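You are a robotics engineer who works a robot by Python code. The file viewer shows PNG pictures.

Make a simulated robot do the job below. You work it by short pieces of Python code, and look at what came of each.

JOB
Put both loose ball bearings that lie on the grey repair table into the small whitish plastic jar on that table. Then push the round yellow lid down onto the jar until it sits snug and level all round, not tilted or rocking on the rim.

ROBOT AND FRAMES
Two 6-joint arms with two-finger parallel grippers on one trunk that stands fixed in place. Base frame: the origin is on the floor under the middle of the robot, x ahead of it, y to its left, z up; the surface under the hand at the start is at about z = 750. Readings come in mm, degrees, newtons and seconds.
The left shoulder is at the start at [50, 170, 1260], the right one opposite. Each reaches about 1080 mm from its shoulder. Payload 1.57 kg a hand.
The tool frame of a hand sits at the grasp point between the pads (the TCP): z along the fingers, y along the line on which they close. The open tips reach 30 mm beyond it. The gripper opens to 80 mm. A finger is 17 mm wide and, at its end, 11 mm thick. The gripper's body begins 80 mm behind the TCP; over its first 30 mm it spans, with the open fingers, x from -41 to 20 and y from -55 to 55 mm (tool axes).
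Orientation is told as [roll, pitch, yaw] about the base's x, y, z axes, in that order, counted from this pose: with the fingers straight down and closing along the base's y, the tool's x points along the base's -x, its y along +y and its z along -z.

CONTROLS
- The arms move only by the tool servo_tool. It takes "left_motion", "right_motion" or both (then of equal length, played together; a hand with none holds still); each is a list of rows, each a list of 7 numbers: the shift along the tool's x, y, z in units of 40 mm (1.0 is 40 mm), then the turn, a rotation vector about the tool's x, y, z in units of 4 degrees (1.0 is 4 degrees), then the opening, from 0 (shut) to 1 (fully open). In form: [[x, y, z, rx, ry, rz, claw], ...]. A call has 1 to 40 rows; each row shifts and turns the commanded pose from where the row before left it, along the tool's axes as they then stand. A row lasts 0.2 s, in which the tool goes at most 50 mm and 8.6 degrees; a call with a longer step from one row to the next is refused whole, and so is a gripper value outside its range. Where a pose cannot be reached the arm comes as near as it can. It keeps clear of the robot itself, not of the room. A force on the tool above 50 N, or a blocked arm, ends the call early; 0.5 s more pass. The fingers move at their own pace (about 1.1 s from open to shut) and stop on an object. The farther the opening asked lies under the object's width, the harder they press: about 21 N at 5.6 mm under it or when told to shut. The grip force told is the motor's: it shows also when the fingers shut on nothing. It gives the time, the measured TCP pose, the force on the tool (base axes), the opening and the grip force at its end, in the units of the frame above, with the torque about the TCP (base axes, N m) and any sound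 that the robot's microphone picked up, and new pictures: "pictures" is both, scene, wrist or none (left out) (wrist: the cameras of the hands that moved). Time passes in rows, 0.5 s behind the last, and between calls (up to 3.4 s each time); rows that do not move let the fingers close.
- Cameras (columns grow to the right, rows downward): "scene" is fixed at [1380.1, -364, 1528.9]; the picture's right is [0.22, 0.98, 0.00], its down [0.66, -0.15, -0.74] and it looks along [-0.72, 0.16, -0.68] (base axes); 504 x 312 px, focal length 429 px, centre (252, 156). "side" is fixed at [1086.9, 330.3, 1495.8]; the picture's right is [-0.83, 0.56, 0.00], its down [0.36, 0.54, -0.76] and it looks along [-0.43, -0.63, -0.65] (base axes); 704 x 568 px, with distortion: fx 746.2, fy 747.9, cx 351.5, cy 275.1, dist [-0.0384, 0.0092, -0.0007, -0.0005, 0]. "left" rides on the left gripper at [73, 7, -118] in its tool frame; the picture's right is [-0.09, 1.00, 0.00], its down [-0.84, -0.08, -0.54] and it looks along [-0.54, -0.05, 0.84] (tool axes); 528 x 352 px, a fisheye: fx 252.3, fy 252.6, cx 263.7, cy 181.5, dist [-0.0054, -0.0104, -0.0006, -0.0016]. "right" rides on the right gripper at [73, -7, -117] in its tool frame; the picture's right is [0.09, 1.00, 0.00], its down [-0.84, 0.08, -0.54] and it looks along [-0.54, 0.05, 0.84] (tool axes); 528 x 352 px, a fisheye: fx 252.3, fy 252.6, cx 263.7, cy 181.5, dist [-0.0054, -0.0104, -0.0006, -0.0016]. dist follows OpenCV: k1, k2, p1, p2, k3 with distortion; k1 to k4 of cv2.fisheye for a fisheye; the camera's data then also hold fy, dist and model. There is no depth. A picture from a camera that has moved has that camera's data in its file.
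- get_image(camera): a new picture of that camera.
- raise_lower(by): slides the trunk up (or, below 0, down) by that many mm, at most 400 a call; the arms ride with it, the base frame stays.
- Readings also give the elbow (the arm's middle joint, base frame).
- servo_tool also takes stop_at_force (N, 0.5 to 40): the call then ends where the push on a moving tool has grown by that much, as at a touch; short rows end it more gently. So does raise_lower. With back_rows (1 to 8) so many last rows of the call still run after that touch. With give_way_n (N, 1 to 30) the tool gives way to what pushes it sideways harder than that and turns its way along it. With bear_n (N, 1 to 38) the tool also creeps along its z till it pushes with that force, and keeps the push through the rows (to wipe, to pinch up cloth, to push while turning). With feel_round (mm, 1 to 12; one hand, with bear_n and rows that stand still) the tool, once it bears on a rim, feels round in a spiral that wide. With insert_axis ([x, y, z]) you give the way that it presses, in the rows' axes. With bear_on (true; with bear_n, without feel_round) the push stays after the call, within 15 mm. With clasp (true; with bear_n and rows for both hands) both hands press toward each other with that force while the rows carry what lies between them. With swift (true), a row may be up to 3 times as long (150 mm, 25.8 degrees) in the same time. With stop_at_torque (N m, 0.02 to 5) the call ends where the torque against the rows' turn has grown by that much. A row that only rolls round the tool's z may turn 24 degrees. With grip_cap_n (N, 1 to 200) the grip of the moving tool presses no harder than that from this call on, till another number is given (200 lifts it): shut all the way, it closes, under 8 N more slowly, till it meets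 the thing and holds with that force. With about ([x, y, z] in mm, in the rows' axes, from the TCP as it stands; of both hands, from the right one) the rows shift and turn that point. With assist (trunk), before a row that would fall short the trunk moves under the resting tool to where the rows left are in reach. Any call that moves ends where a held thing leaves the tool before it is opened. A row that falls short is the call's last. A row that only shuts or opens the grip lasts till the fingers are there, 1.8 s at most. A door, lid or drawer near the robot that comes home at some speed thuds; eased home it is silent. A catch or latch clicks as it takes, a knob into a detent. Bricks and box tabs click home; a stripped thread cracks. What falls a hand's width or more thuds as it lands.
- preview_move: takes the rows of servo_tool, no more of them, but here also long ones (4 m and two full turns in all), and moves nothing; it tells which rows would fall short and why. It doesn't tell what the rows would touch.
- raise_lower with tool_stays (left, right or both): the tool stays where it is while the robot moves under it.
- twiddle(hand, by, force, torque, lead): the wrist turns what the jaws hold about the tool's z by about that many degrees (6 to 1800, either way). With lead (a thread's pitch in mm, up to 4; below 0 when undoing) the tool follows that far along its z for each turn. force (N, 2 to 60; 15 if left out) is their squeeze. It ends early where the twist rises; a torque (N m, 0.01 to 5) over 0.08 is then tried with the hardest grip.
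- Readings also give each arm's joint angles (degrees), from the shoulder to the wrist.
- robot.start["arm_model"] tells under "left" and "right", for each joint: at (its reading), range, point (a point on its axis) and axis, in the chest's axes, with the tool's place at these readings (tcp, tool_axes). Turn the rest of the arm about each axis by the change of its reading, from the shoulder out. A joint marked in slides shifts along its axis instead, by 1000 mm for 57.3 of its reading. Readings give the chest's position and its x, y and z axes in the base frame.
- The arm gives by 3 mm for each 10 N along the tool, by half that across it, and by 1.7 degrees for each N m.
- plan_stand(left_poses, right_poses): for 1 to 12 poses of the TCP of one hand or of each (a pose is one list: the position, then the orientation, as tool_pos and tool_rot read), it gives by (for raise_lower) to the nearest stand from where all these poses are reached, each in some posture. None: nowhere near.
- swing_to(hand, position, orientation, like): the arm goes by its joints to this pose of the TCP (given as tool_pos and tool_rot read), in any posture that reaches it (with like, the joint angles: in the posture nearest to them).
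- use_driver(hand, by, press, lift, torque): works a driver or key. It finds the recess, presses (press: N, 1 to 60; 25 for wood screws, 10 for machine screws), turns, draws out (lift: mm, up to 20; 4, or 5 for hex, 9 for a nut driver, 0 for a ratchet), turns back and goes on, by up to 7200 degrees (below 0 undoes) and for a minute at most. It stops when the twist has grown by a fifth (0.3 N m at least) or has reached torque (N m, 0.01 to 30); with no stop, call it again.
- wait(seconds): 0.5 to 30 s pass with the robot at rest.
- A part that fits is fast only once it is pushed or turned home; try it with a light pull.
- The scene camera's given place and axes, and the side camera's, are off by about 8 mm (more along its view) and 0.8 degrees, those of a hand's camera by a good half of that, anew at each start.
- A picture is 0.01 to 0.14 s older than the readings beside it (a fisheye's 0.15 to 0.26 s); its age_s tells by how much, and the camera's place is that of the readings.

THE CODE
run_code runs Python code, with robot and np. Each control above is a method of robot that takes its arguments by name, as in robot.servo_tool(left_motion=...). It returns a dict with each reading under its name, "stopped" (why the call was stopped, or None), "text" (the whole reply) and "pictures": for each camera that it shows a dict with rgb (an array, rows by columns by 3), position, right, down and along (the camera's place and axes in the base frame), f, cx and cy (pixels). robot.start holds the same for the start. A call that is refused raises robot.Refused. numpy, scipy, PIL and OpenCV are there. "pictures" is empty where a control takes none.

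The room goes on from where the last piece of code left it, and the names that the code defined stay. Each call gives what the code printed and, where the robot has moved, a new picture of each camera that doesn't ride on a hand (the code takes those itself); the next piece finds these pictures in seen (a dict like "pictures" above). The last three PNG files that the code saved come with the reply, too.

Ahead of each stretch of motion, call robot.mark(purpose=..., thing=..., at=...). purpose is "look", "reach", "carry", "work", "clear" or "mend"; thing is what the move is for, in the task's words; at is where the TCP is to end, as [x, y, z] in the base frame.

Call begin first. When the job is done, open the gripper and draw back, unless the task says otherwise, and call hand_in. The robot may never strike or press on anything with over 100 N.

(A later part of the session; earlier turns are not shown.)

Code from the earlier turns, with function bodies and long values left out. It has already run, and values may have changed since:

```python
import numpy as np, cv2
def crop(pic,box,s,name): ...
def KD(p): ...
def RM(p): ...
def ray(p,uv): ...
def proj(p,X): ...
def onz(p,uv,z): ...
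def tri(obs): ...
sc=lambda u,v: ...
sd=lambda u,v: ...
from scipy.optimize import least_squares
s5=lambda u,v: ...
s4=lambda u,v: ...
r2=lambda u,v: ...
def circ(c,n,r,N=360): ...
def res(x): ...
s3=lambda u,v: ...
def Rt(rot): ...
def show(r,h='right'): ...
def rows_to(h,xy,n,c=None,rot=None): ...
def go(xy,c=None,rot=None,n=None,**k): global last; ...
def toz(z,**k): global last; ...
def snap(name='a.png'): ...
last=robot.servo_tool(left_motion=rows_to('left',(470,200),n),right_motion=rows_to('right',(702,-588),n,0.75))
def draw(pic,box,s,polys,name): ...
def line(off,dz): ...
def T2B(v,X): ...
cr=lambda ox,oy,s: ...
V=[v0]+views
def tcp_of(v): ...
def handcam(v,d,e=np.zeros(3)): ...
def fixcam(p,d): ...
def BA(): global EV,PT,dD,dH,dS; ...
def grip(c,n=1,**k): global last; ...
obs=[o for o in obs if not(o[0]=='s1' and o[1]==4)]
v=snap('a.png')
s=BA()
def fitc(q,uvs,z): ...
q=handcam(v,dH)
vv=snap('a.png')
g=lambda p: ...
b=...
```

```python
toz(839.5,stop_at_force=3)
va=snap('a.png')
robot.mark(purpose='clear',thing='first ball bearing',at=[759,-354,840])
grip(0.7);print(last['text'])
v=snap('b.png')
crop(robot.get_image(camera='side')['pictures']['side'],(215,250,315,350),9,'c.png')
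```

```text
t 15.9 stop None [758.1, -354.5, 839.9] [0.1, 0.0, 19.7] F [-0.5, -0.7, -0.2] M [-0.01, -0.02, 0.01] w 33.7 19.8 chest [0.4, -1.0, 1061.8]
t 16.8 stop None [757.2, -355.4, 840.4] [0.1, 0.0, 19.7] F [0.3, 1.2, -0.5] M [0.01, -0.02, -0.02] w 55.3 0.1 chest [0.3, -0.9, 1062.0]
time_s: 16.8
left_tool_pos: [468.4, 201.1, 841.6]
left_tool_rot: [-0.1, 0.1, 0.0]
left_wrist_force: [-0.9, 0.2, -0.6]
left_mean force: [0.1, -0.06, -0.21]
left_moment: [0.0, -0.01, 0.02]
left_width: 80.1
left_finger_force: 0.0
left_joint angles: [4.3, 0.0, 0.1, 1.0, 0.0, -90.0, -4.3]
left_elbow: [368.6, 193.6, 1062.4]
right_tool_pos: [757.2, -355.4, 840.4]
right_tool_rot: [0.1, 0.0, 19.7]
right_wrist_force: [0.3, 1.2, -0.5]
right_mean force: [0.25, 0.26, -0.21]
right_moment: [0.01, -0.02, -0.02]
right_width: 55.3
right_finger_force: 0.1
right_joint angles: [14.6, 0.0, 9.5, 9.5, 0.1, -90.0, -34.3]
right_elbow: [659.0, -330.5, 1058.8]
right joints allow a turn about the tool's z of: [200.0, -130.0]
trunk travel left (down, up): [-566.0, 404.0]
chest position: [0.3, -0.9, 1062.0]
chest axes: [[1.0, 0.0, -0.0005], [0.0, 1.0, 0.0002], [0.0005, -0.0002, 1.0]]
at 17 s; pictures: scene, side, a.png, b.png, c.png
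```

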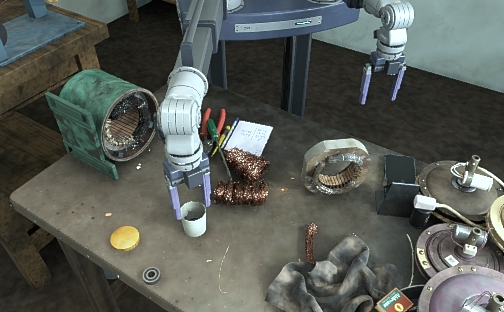

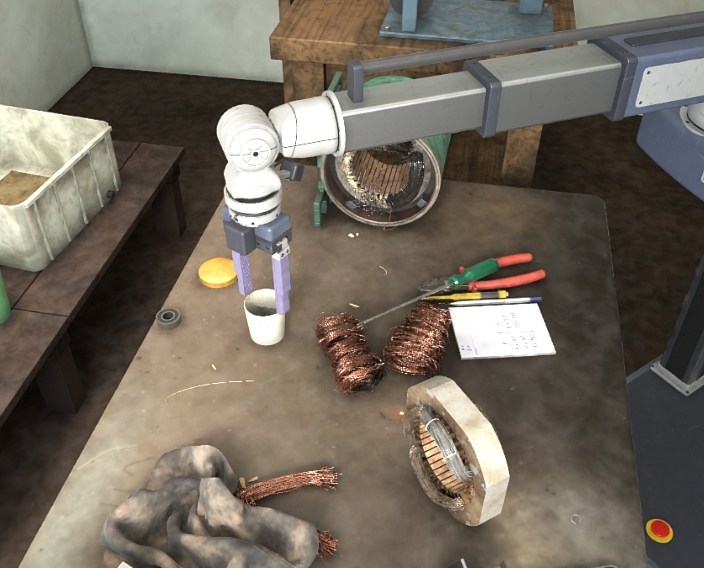

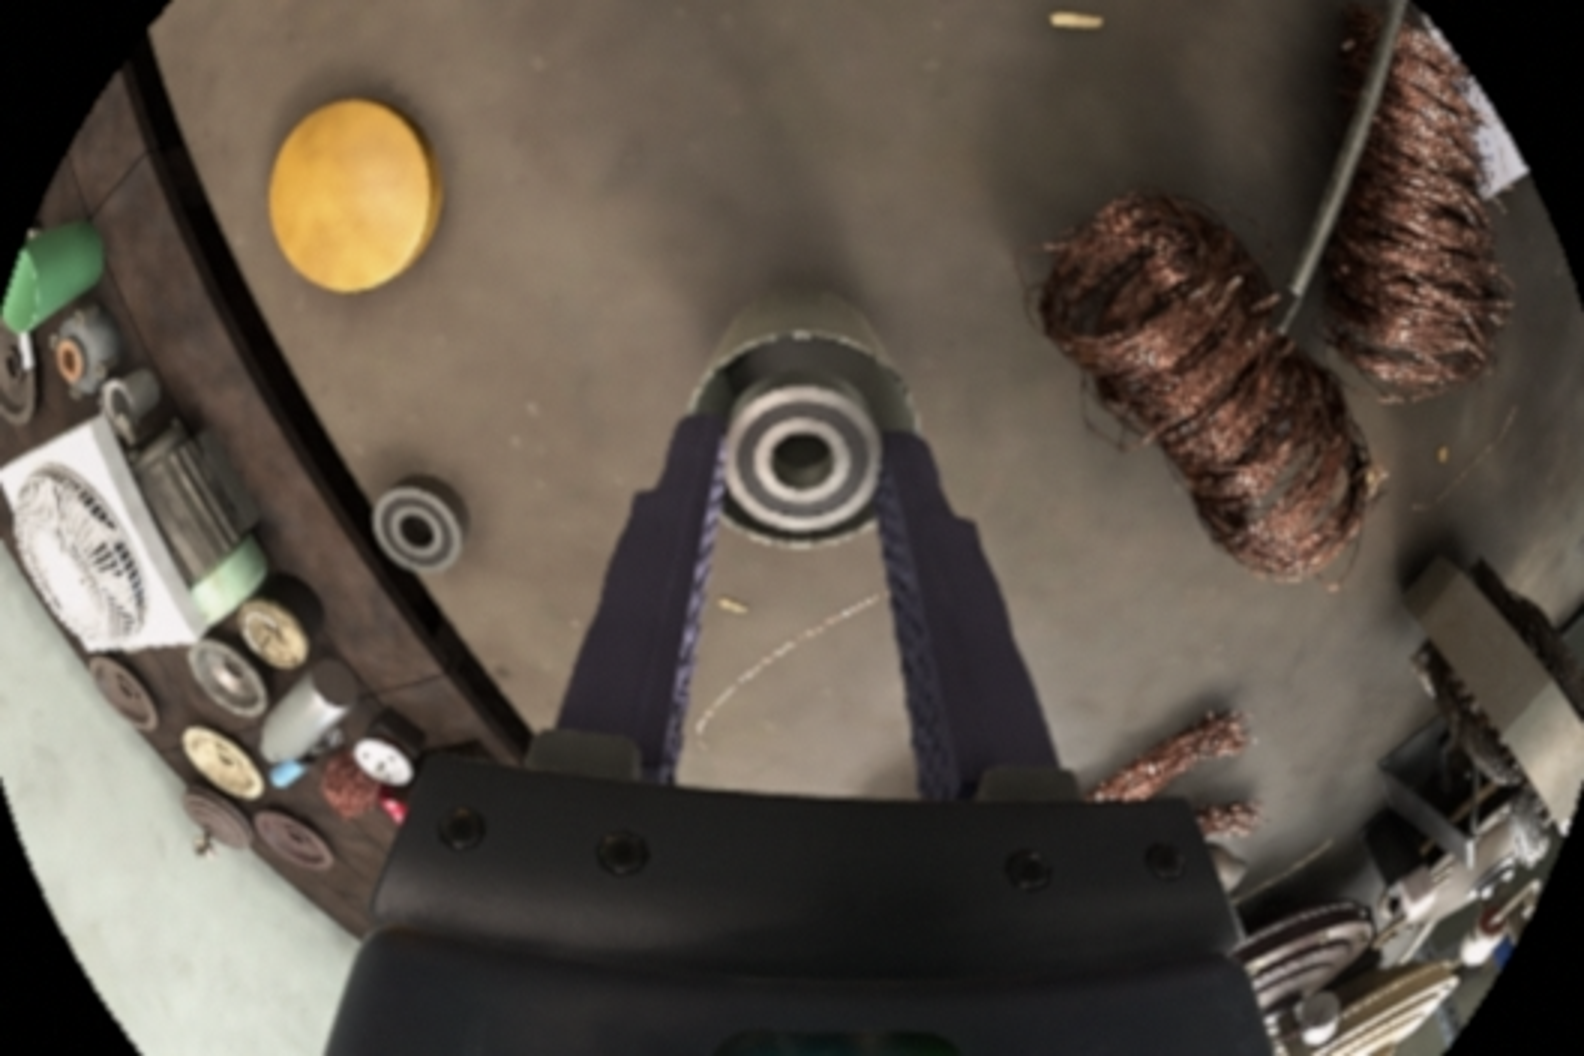

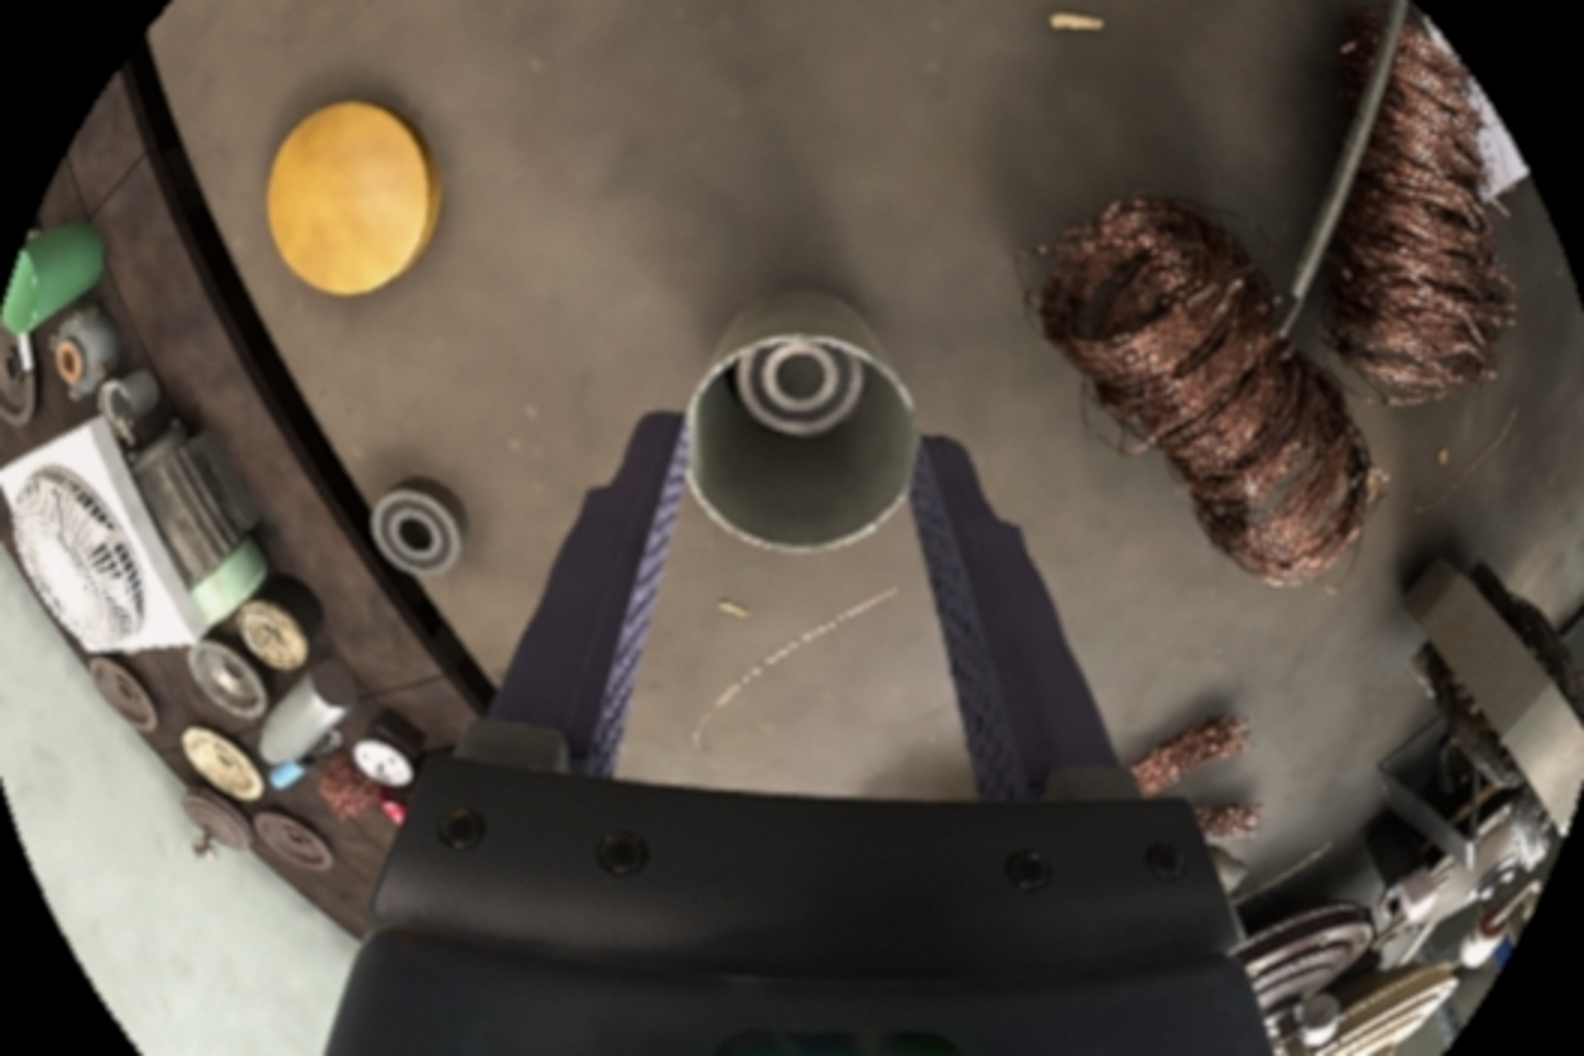

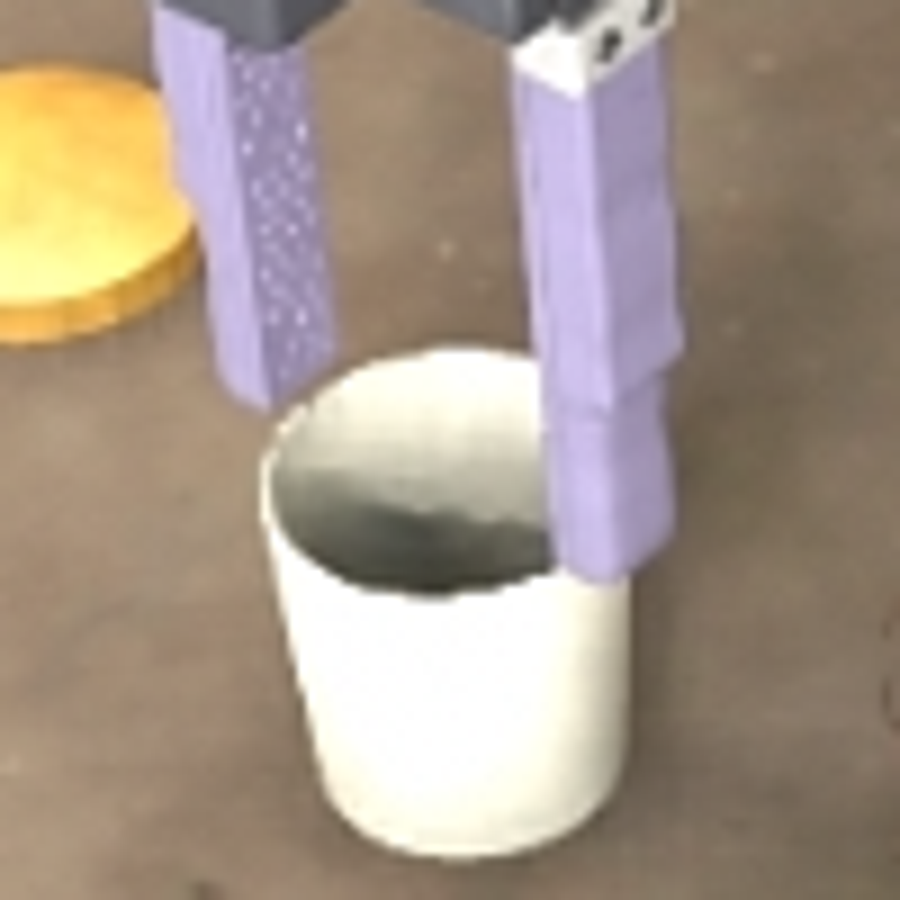

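```python
vjar=v;V.append(v)
Sjar=dict(seen)
for k,uv in dict(chip2=(1076,22.5),b2=(416,532),lid=(349,198),jar=(801.5,448)).items(): obs.append((k,7,s3(*uv)))
robot.mark(purpose='reach',thing='second ball bearing',at=[864,-453.5,783])
toz(852)
go((864,-453.7))
v=snap('a.png')
```

```text
t 17.4 stop None [758.7, -355.0, 851.9] [0.1, 0.0, 19.7] F [-0.5, -0.4, 0.6] M [0.0, 0.01, -0.01] w 55.3 0.0 chest [0.6, -0.9, 1072.9]
t 19.5 stop None [864.2, -451.9, 850.7] [0.2, 0.0, 19.7] F [0.6, 0.0, 0.0] M [0.0, -0.02, -0.02] w 55.3 0.1 chest [0.8, -1.1, 1072.4]
at 20 s; pictures: scene, side, a.png
```

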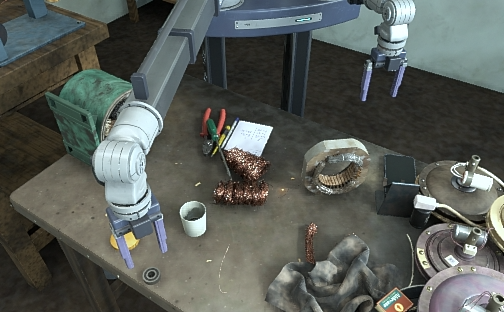

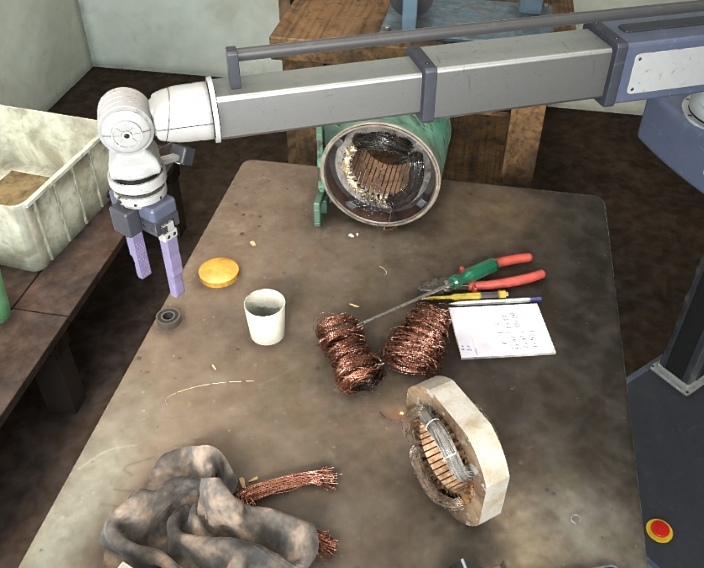

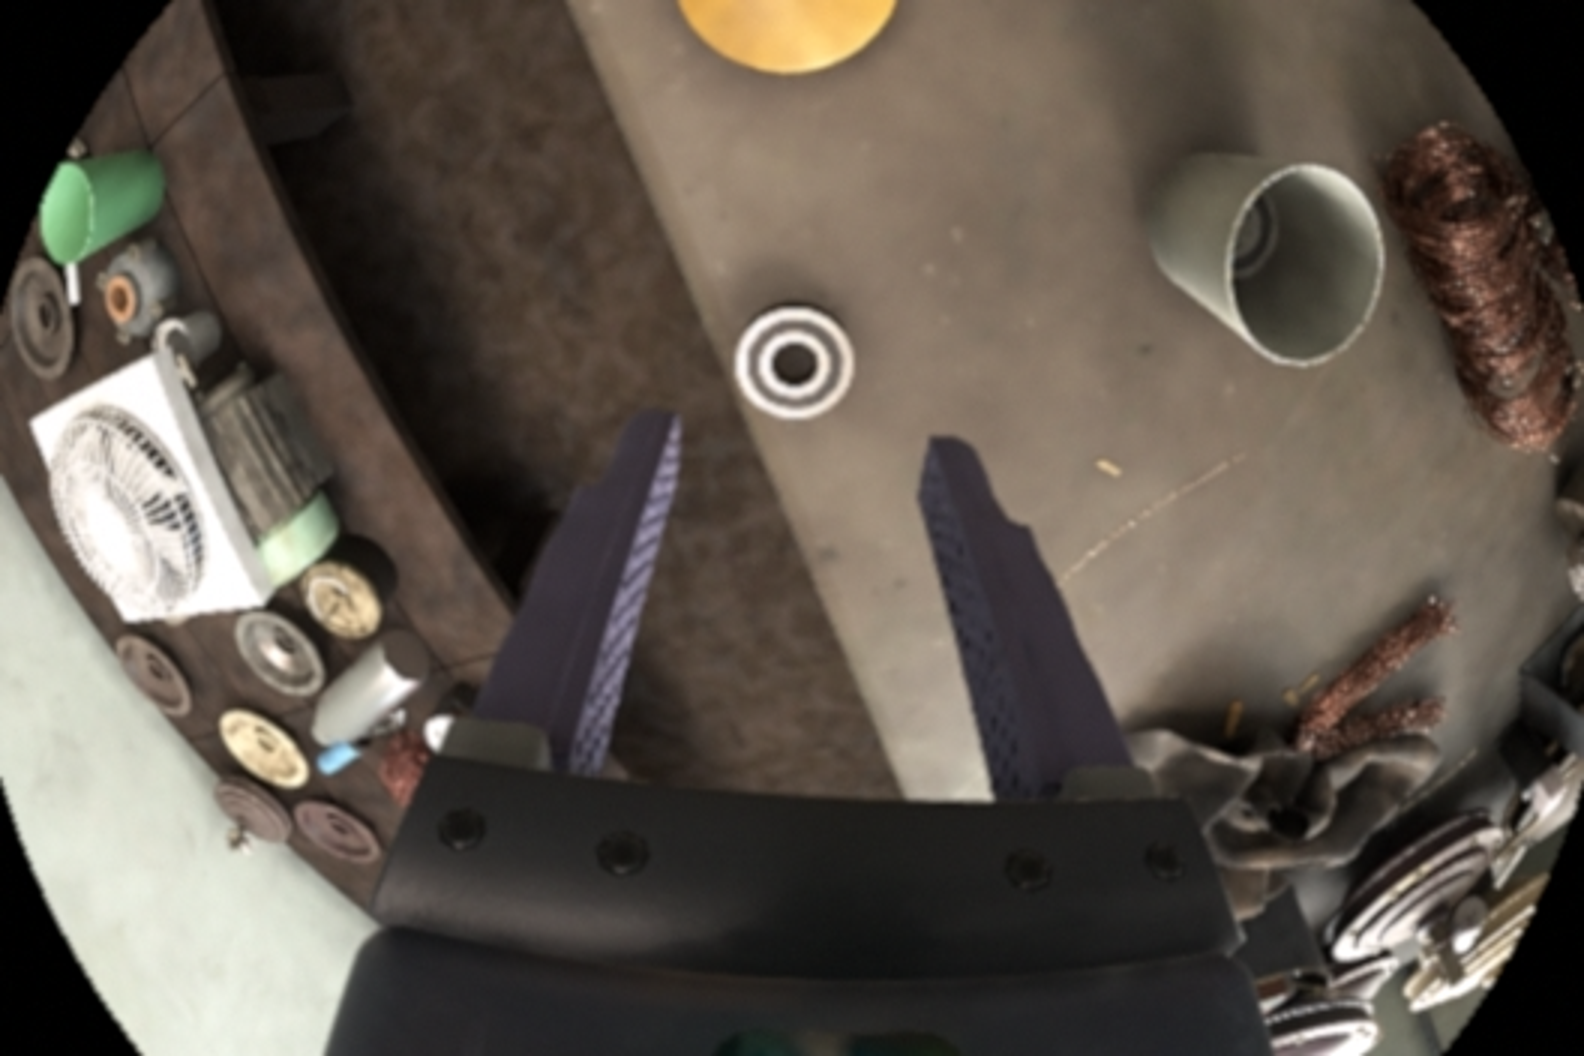

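```python
V.append(v)
for k,uv in dict(b2=(794.5,363),jar=(1307,265)).items(): obs.append((k,8,s3(*uv)))
q=handcam(v,dH);b=onz(q,s3(794.5,363),760);print(b,q['t'],q['R'].T@(b-q['t']))
if np.linalg.norm((b-q['t'])[:2])<3.5:
    toz(783)
    v=snap('a.png')
    crop(robot.get_image(camera='side')['pictures']['side'],(120,260,220,360),9,'b.png')
```

```text
[ 864.19239861 -454.03758034  760.        ] [ 864.4472536  -452.39981198  850.82340683] [ 0.95206246 -1.70417696 90.81755239]
t 20.9 stop None [863.9, -452.4, 784.9] [0.2, 0.0, 19.7] F [0.8, -0.2, -0.1] M [0.0, -0.01, 0.0] w 55.3 0.0 chest [0.6, -0.1, 1003.5]
at 21 s; pictures: scene, side, a.png, b.png
```

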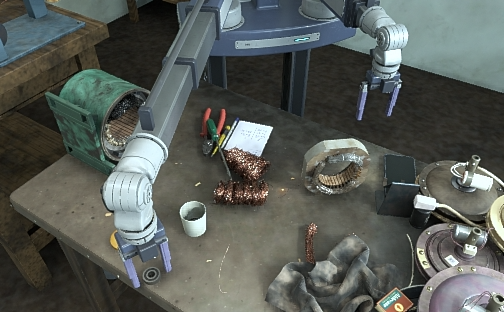

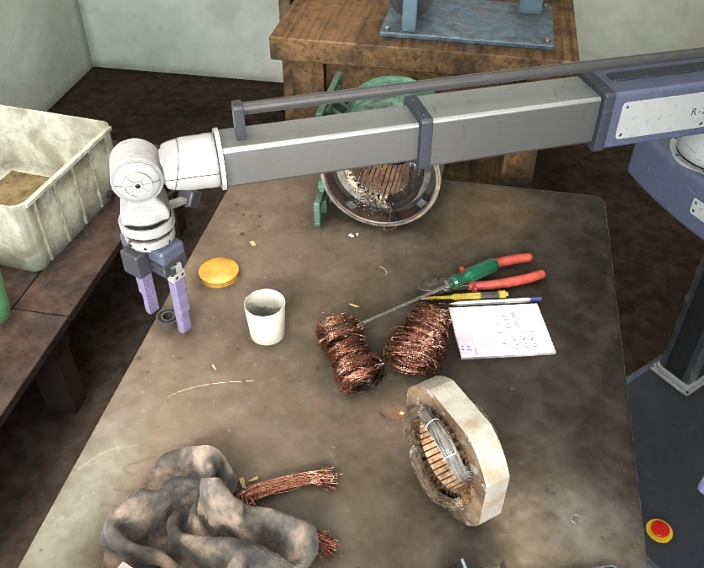

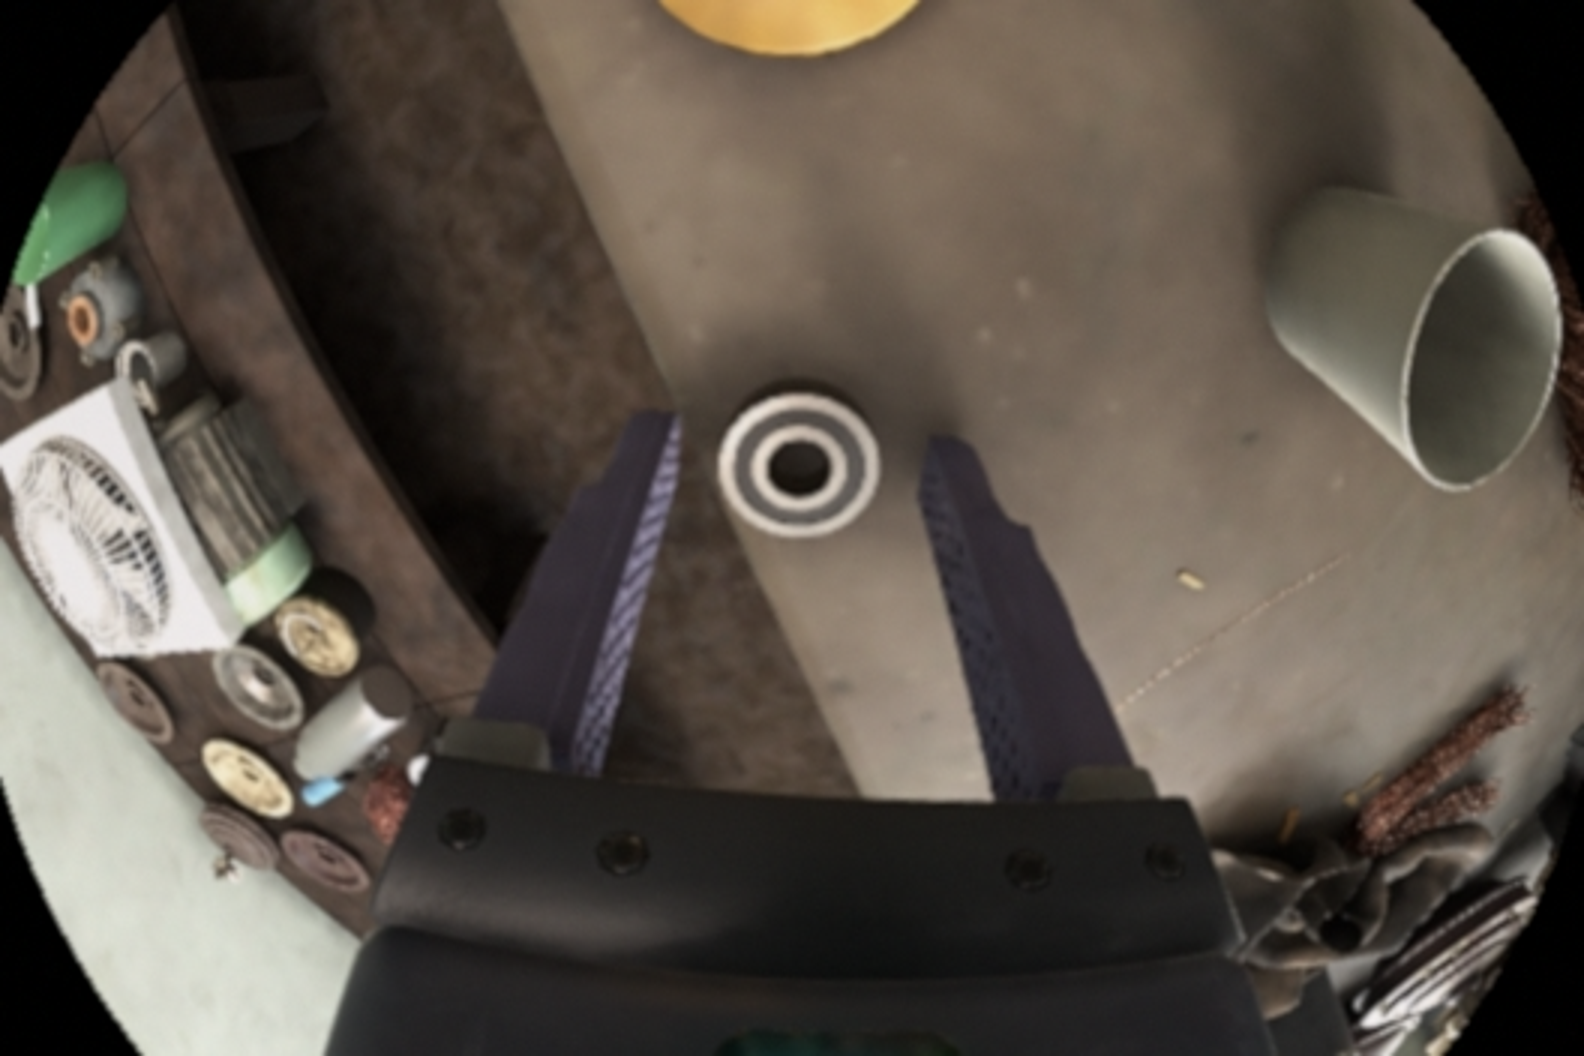

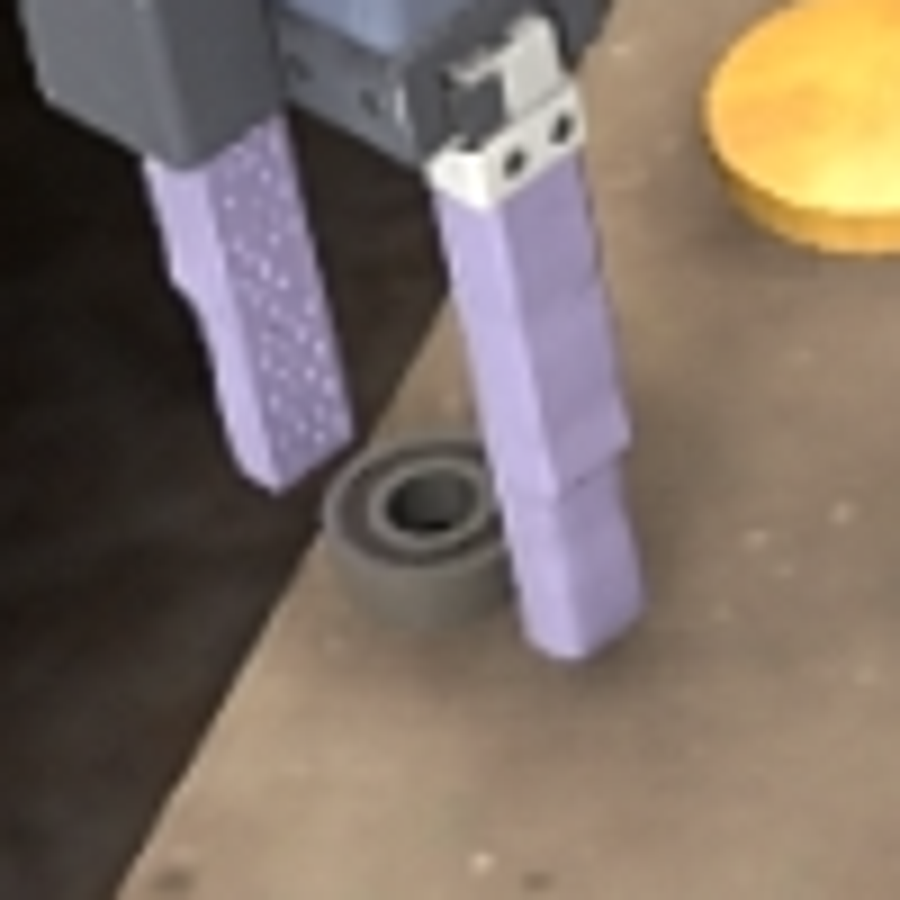

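```python
vb2=v
grip(0.3)
vb2g=snap('c.png')
if 28<last['right_width']<37:
    robot.mark(purpose='carry',thing='second ball bearing',at=[758.5,-354,840])
    toz(853)
    if last['stopped'] is None and last['right_width']>28:
        go((758.5,-354))
v=snap('a.png')
crop(robot.get_image(camera='side')['pictures']['side'],(215,250,315,350),9,'b.png')
```

```text
t 21.6 stop None [863.4, -452.6, 784.8] [0.2, 0.0, 19.7] F [0.4, -0.8, 0.1] M [-0.02, -0.01, -0.03] w 33.8 21.0 chest [0.7, -0.2, 1003.5]
t 23.0 stop None [865.1, -452.8, 851.6] [0.2, 0.0, 19.7] F [-0.3, -0.4, -1.1] M [-0.01, 0.01, -0.02] w 33.8 21.3 chest [0.1, -0.8, 1071.7]
t 24.9 stop None [756.4, -354.9, 851.9] [0.2, 0.0, 19.6] F [0.5, -0.8, 0.3] M [0.03, 0.0, -0.06] w 33.8 20.9 chest [-0.2, -0.6, 1072.2]
at 25 s; pictures: scene, side, c.png, a.png, b.png
```

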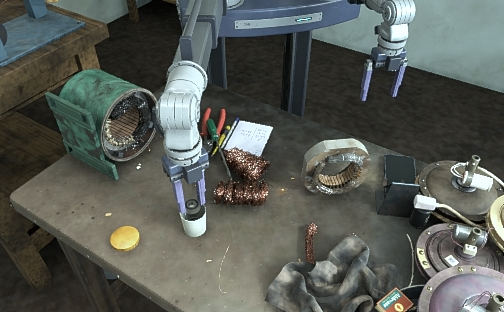

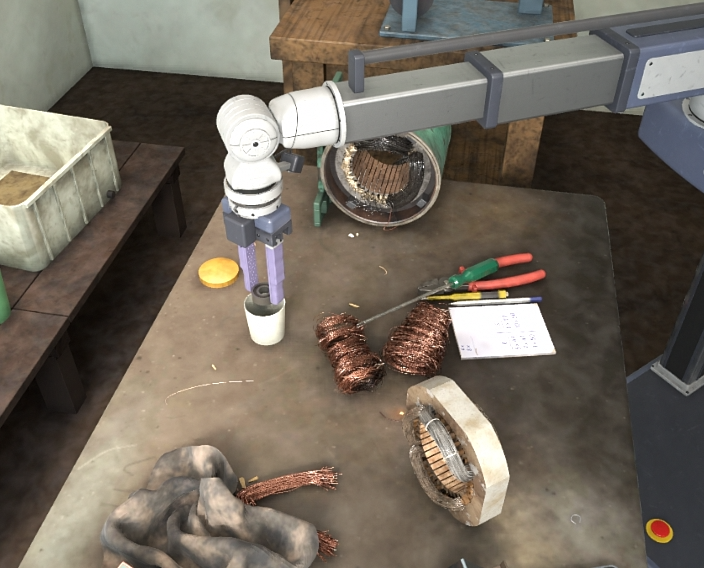

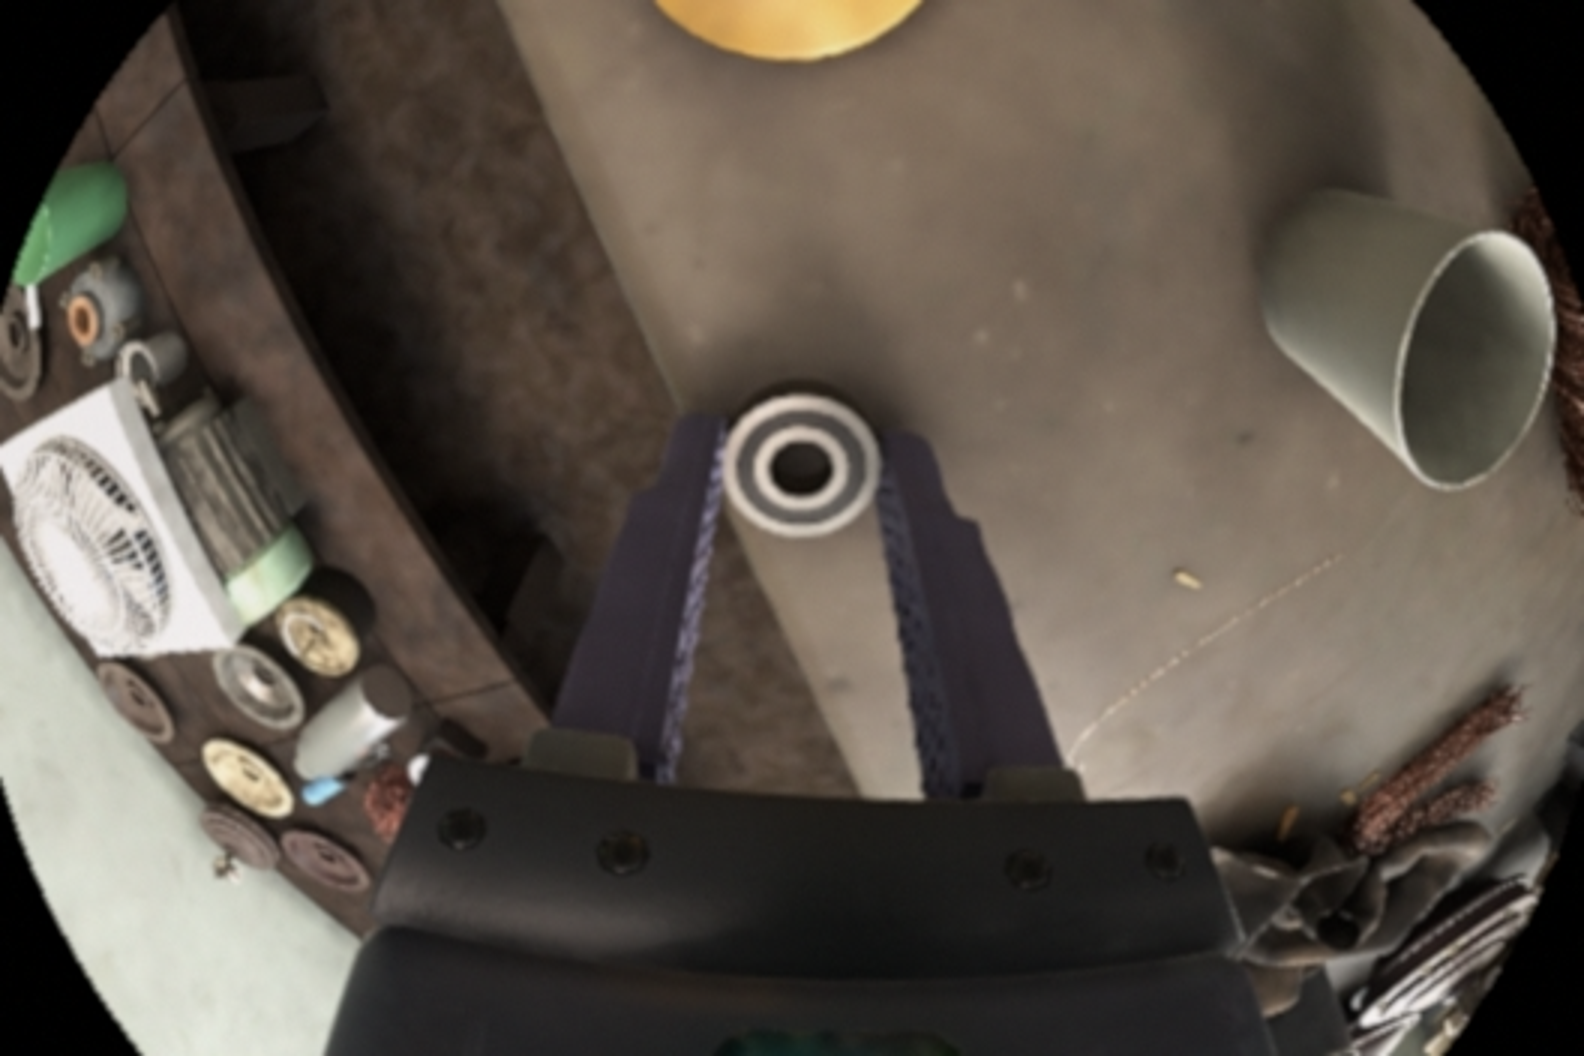

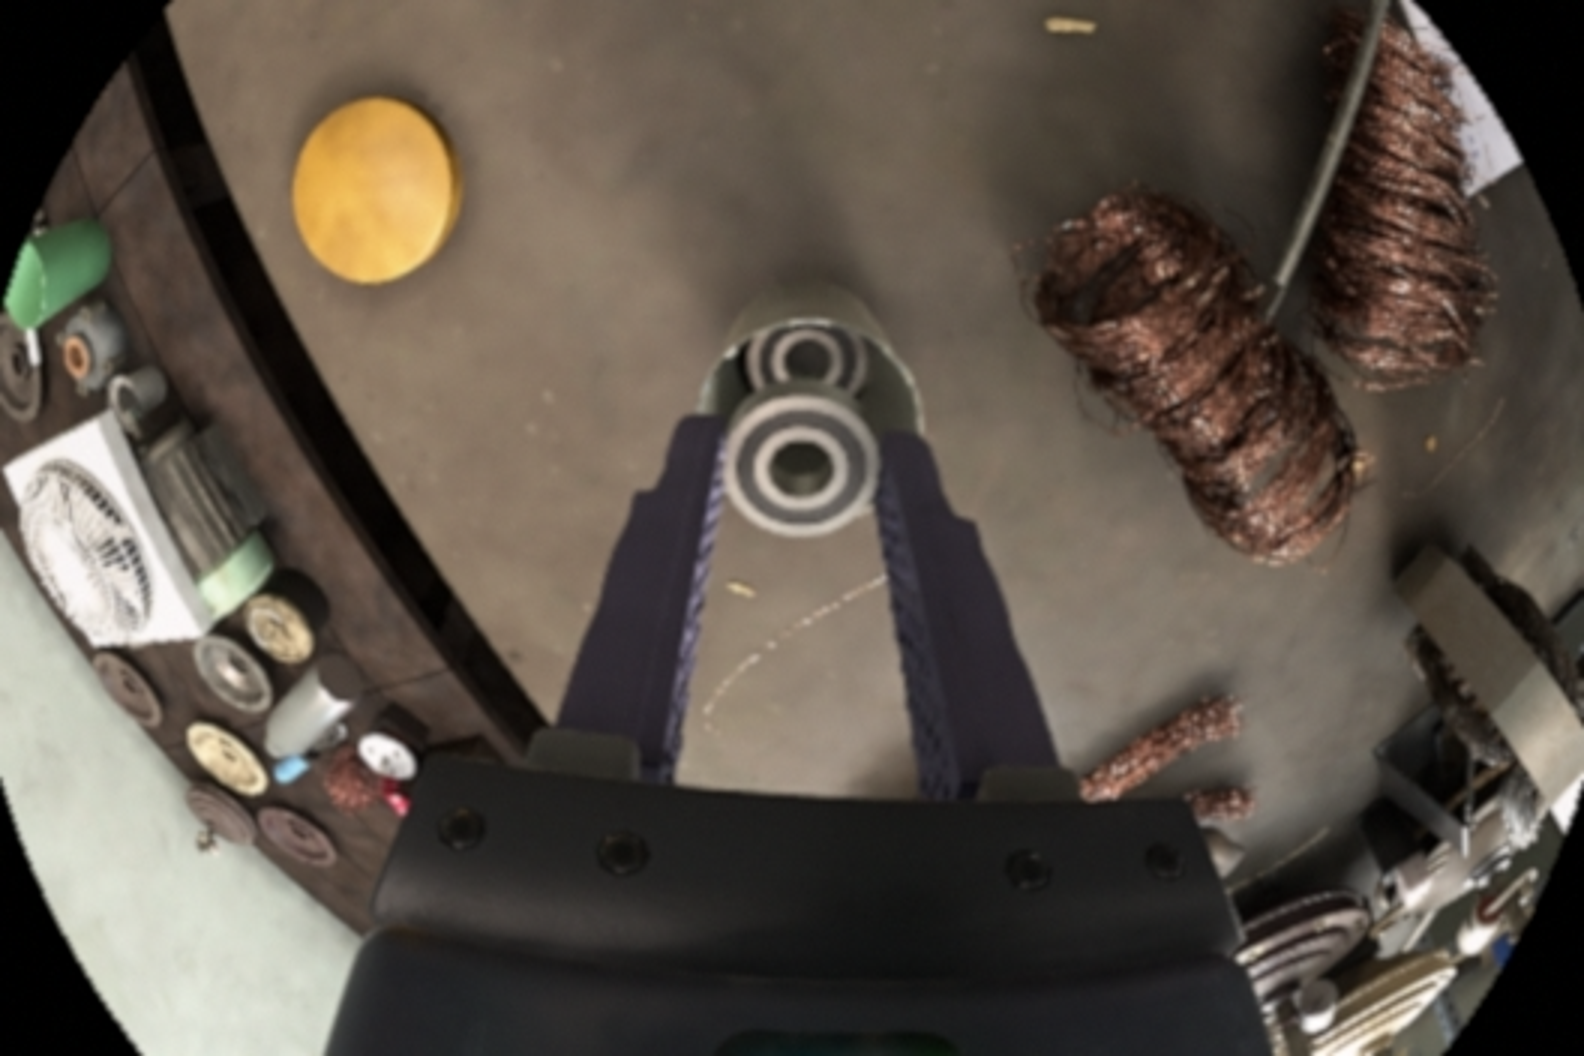

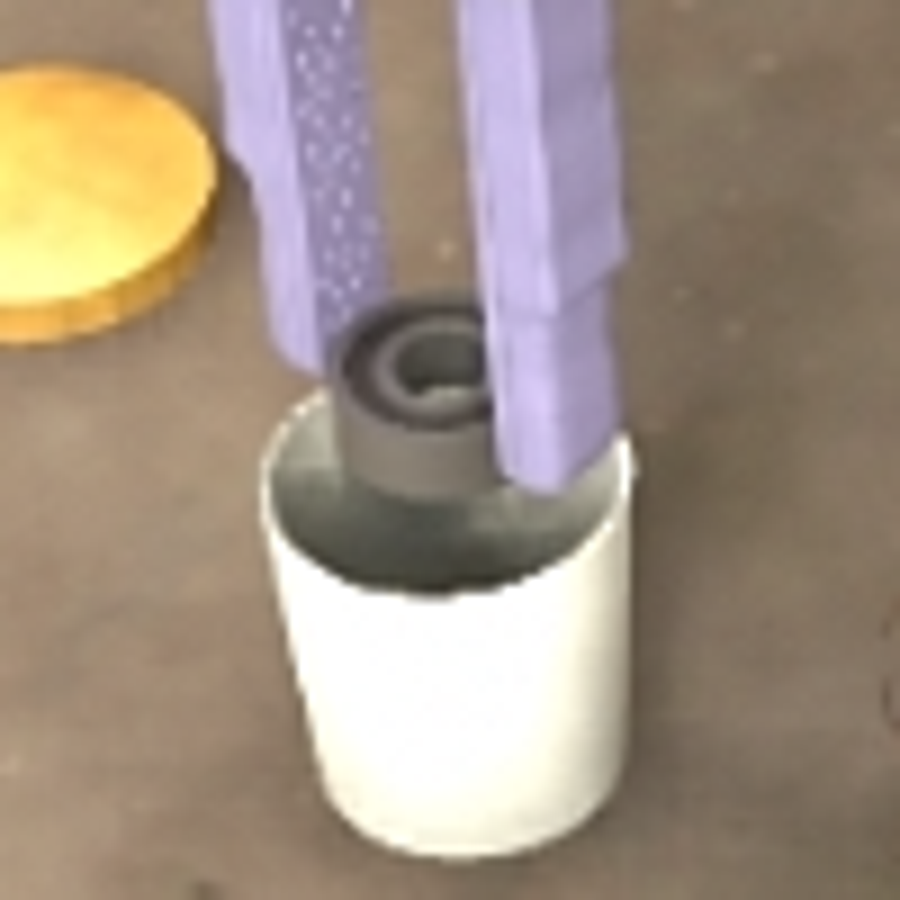

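```python
toz(839.8,stop_at_force=3)
robot.mark(purpose='clear',thing='second ball bearing',at=[757,-355,840])
grip(1.0)
last=robot.wait(seconds=0.5);show(last)
v=snap('a.png');vjar2=v
Sjar2={c:robot.get_image(camera=c)['pictures'][c] for c in ('side','scene')}
crop(Sjar2['side'],(190,240,310,360),8,'b.png')
crop(Sjar2['scene'],(100,170,230,260),9,'c.png')
```

```text
t 26.2 stop None [757.0, -354.5, 841.2] [0.2, 0.0, 19.7] F [0.1, 0.2, -1.2] M [-0.01, -0.04, 0.0] w 33.8 20.6 chest [0.3, -0.4, 1061.7]
t 27.4 stop None [756.8, -354.3, 841.3] [0.2, 0.1, 19.7] F [-0.2, -0.4, 0.5] M [0.01, 0.0, 0.02] w 79.9 0.2 chest [0.3, -0.4, 1061.8]
t 27.9 stop None [756.8, -354.3, 841.3] [0.2, 0.1, 19.6] F [-0.4, 0.2, -1.6] M [0.0, 0.01, -0.02] w 79.9 0.1 chest [0.3, -0.4, 1061.8]
at 28 s; pictures: scene, side, a.png, b.png, c.png
```

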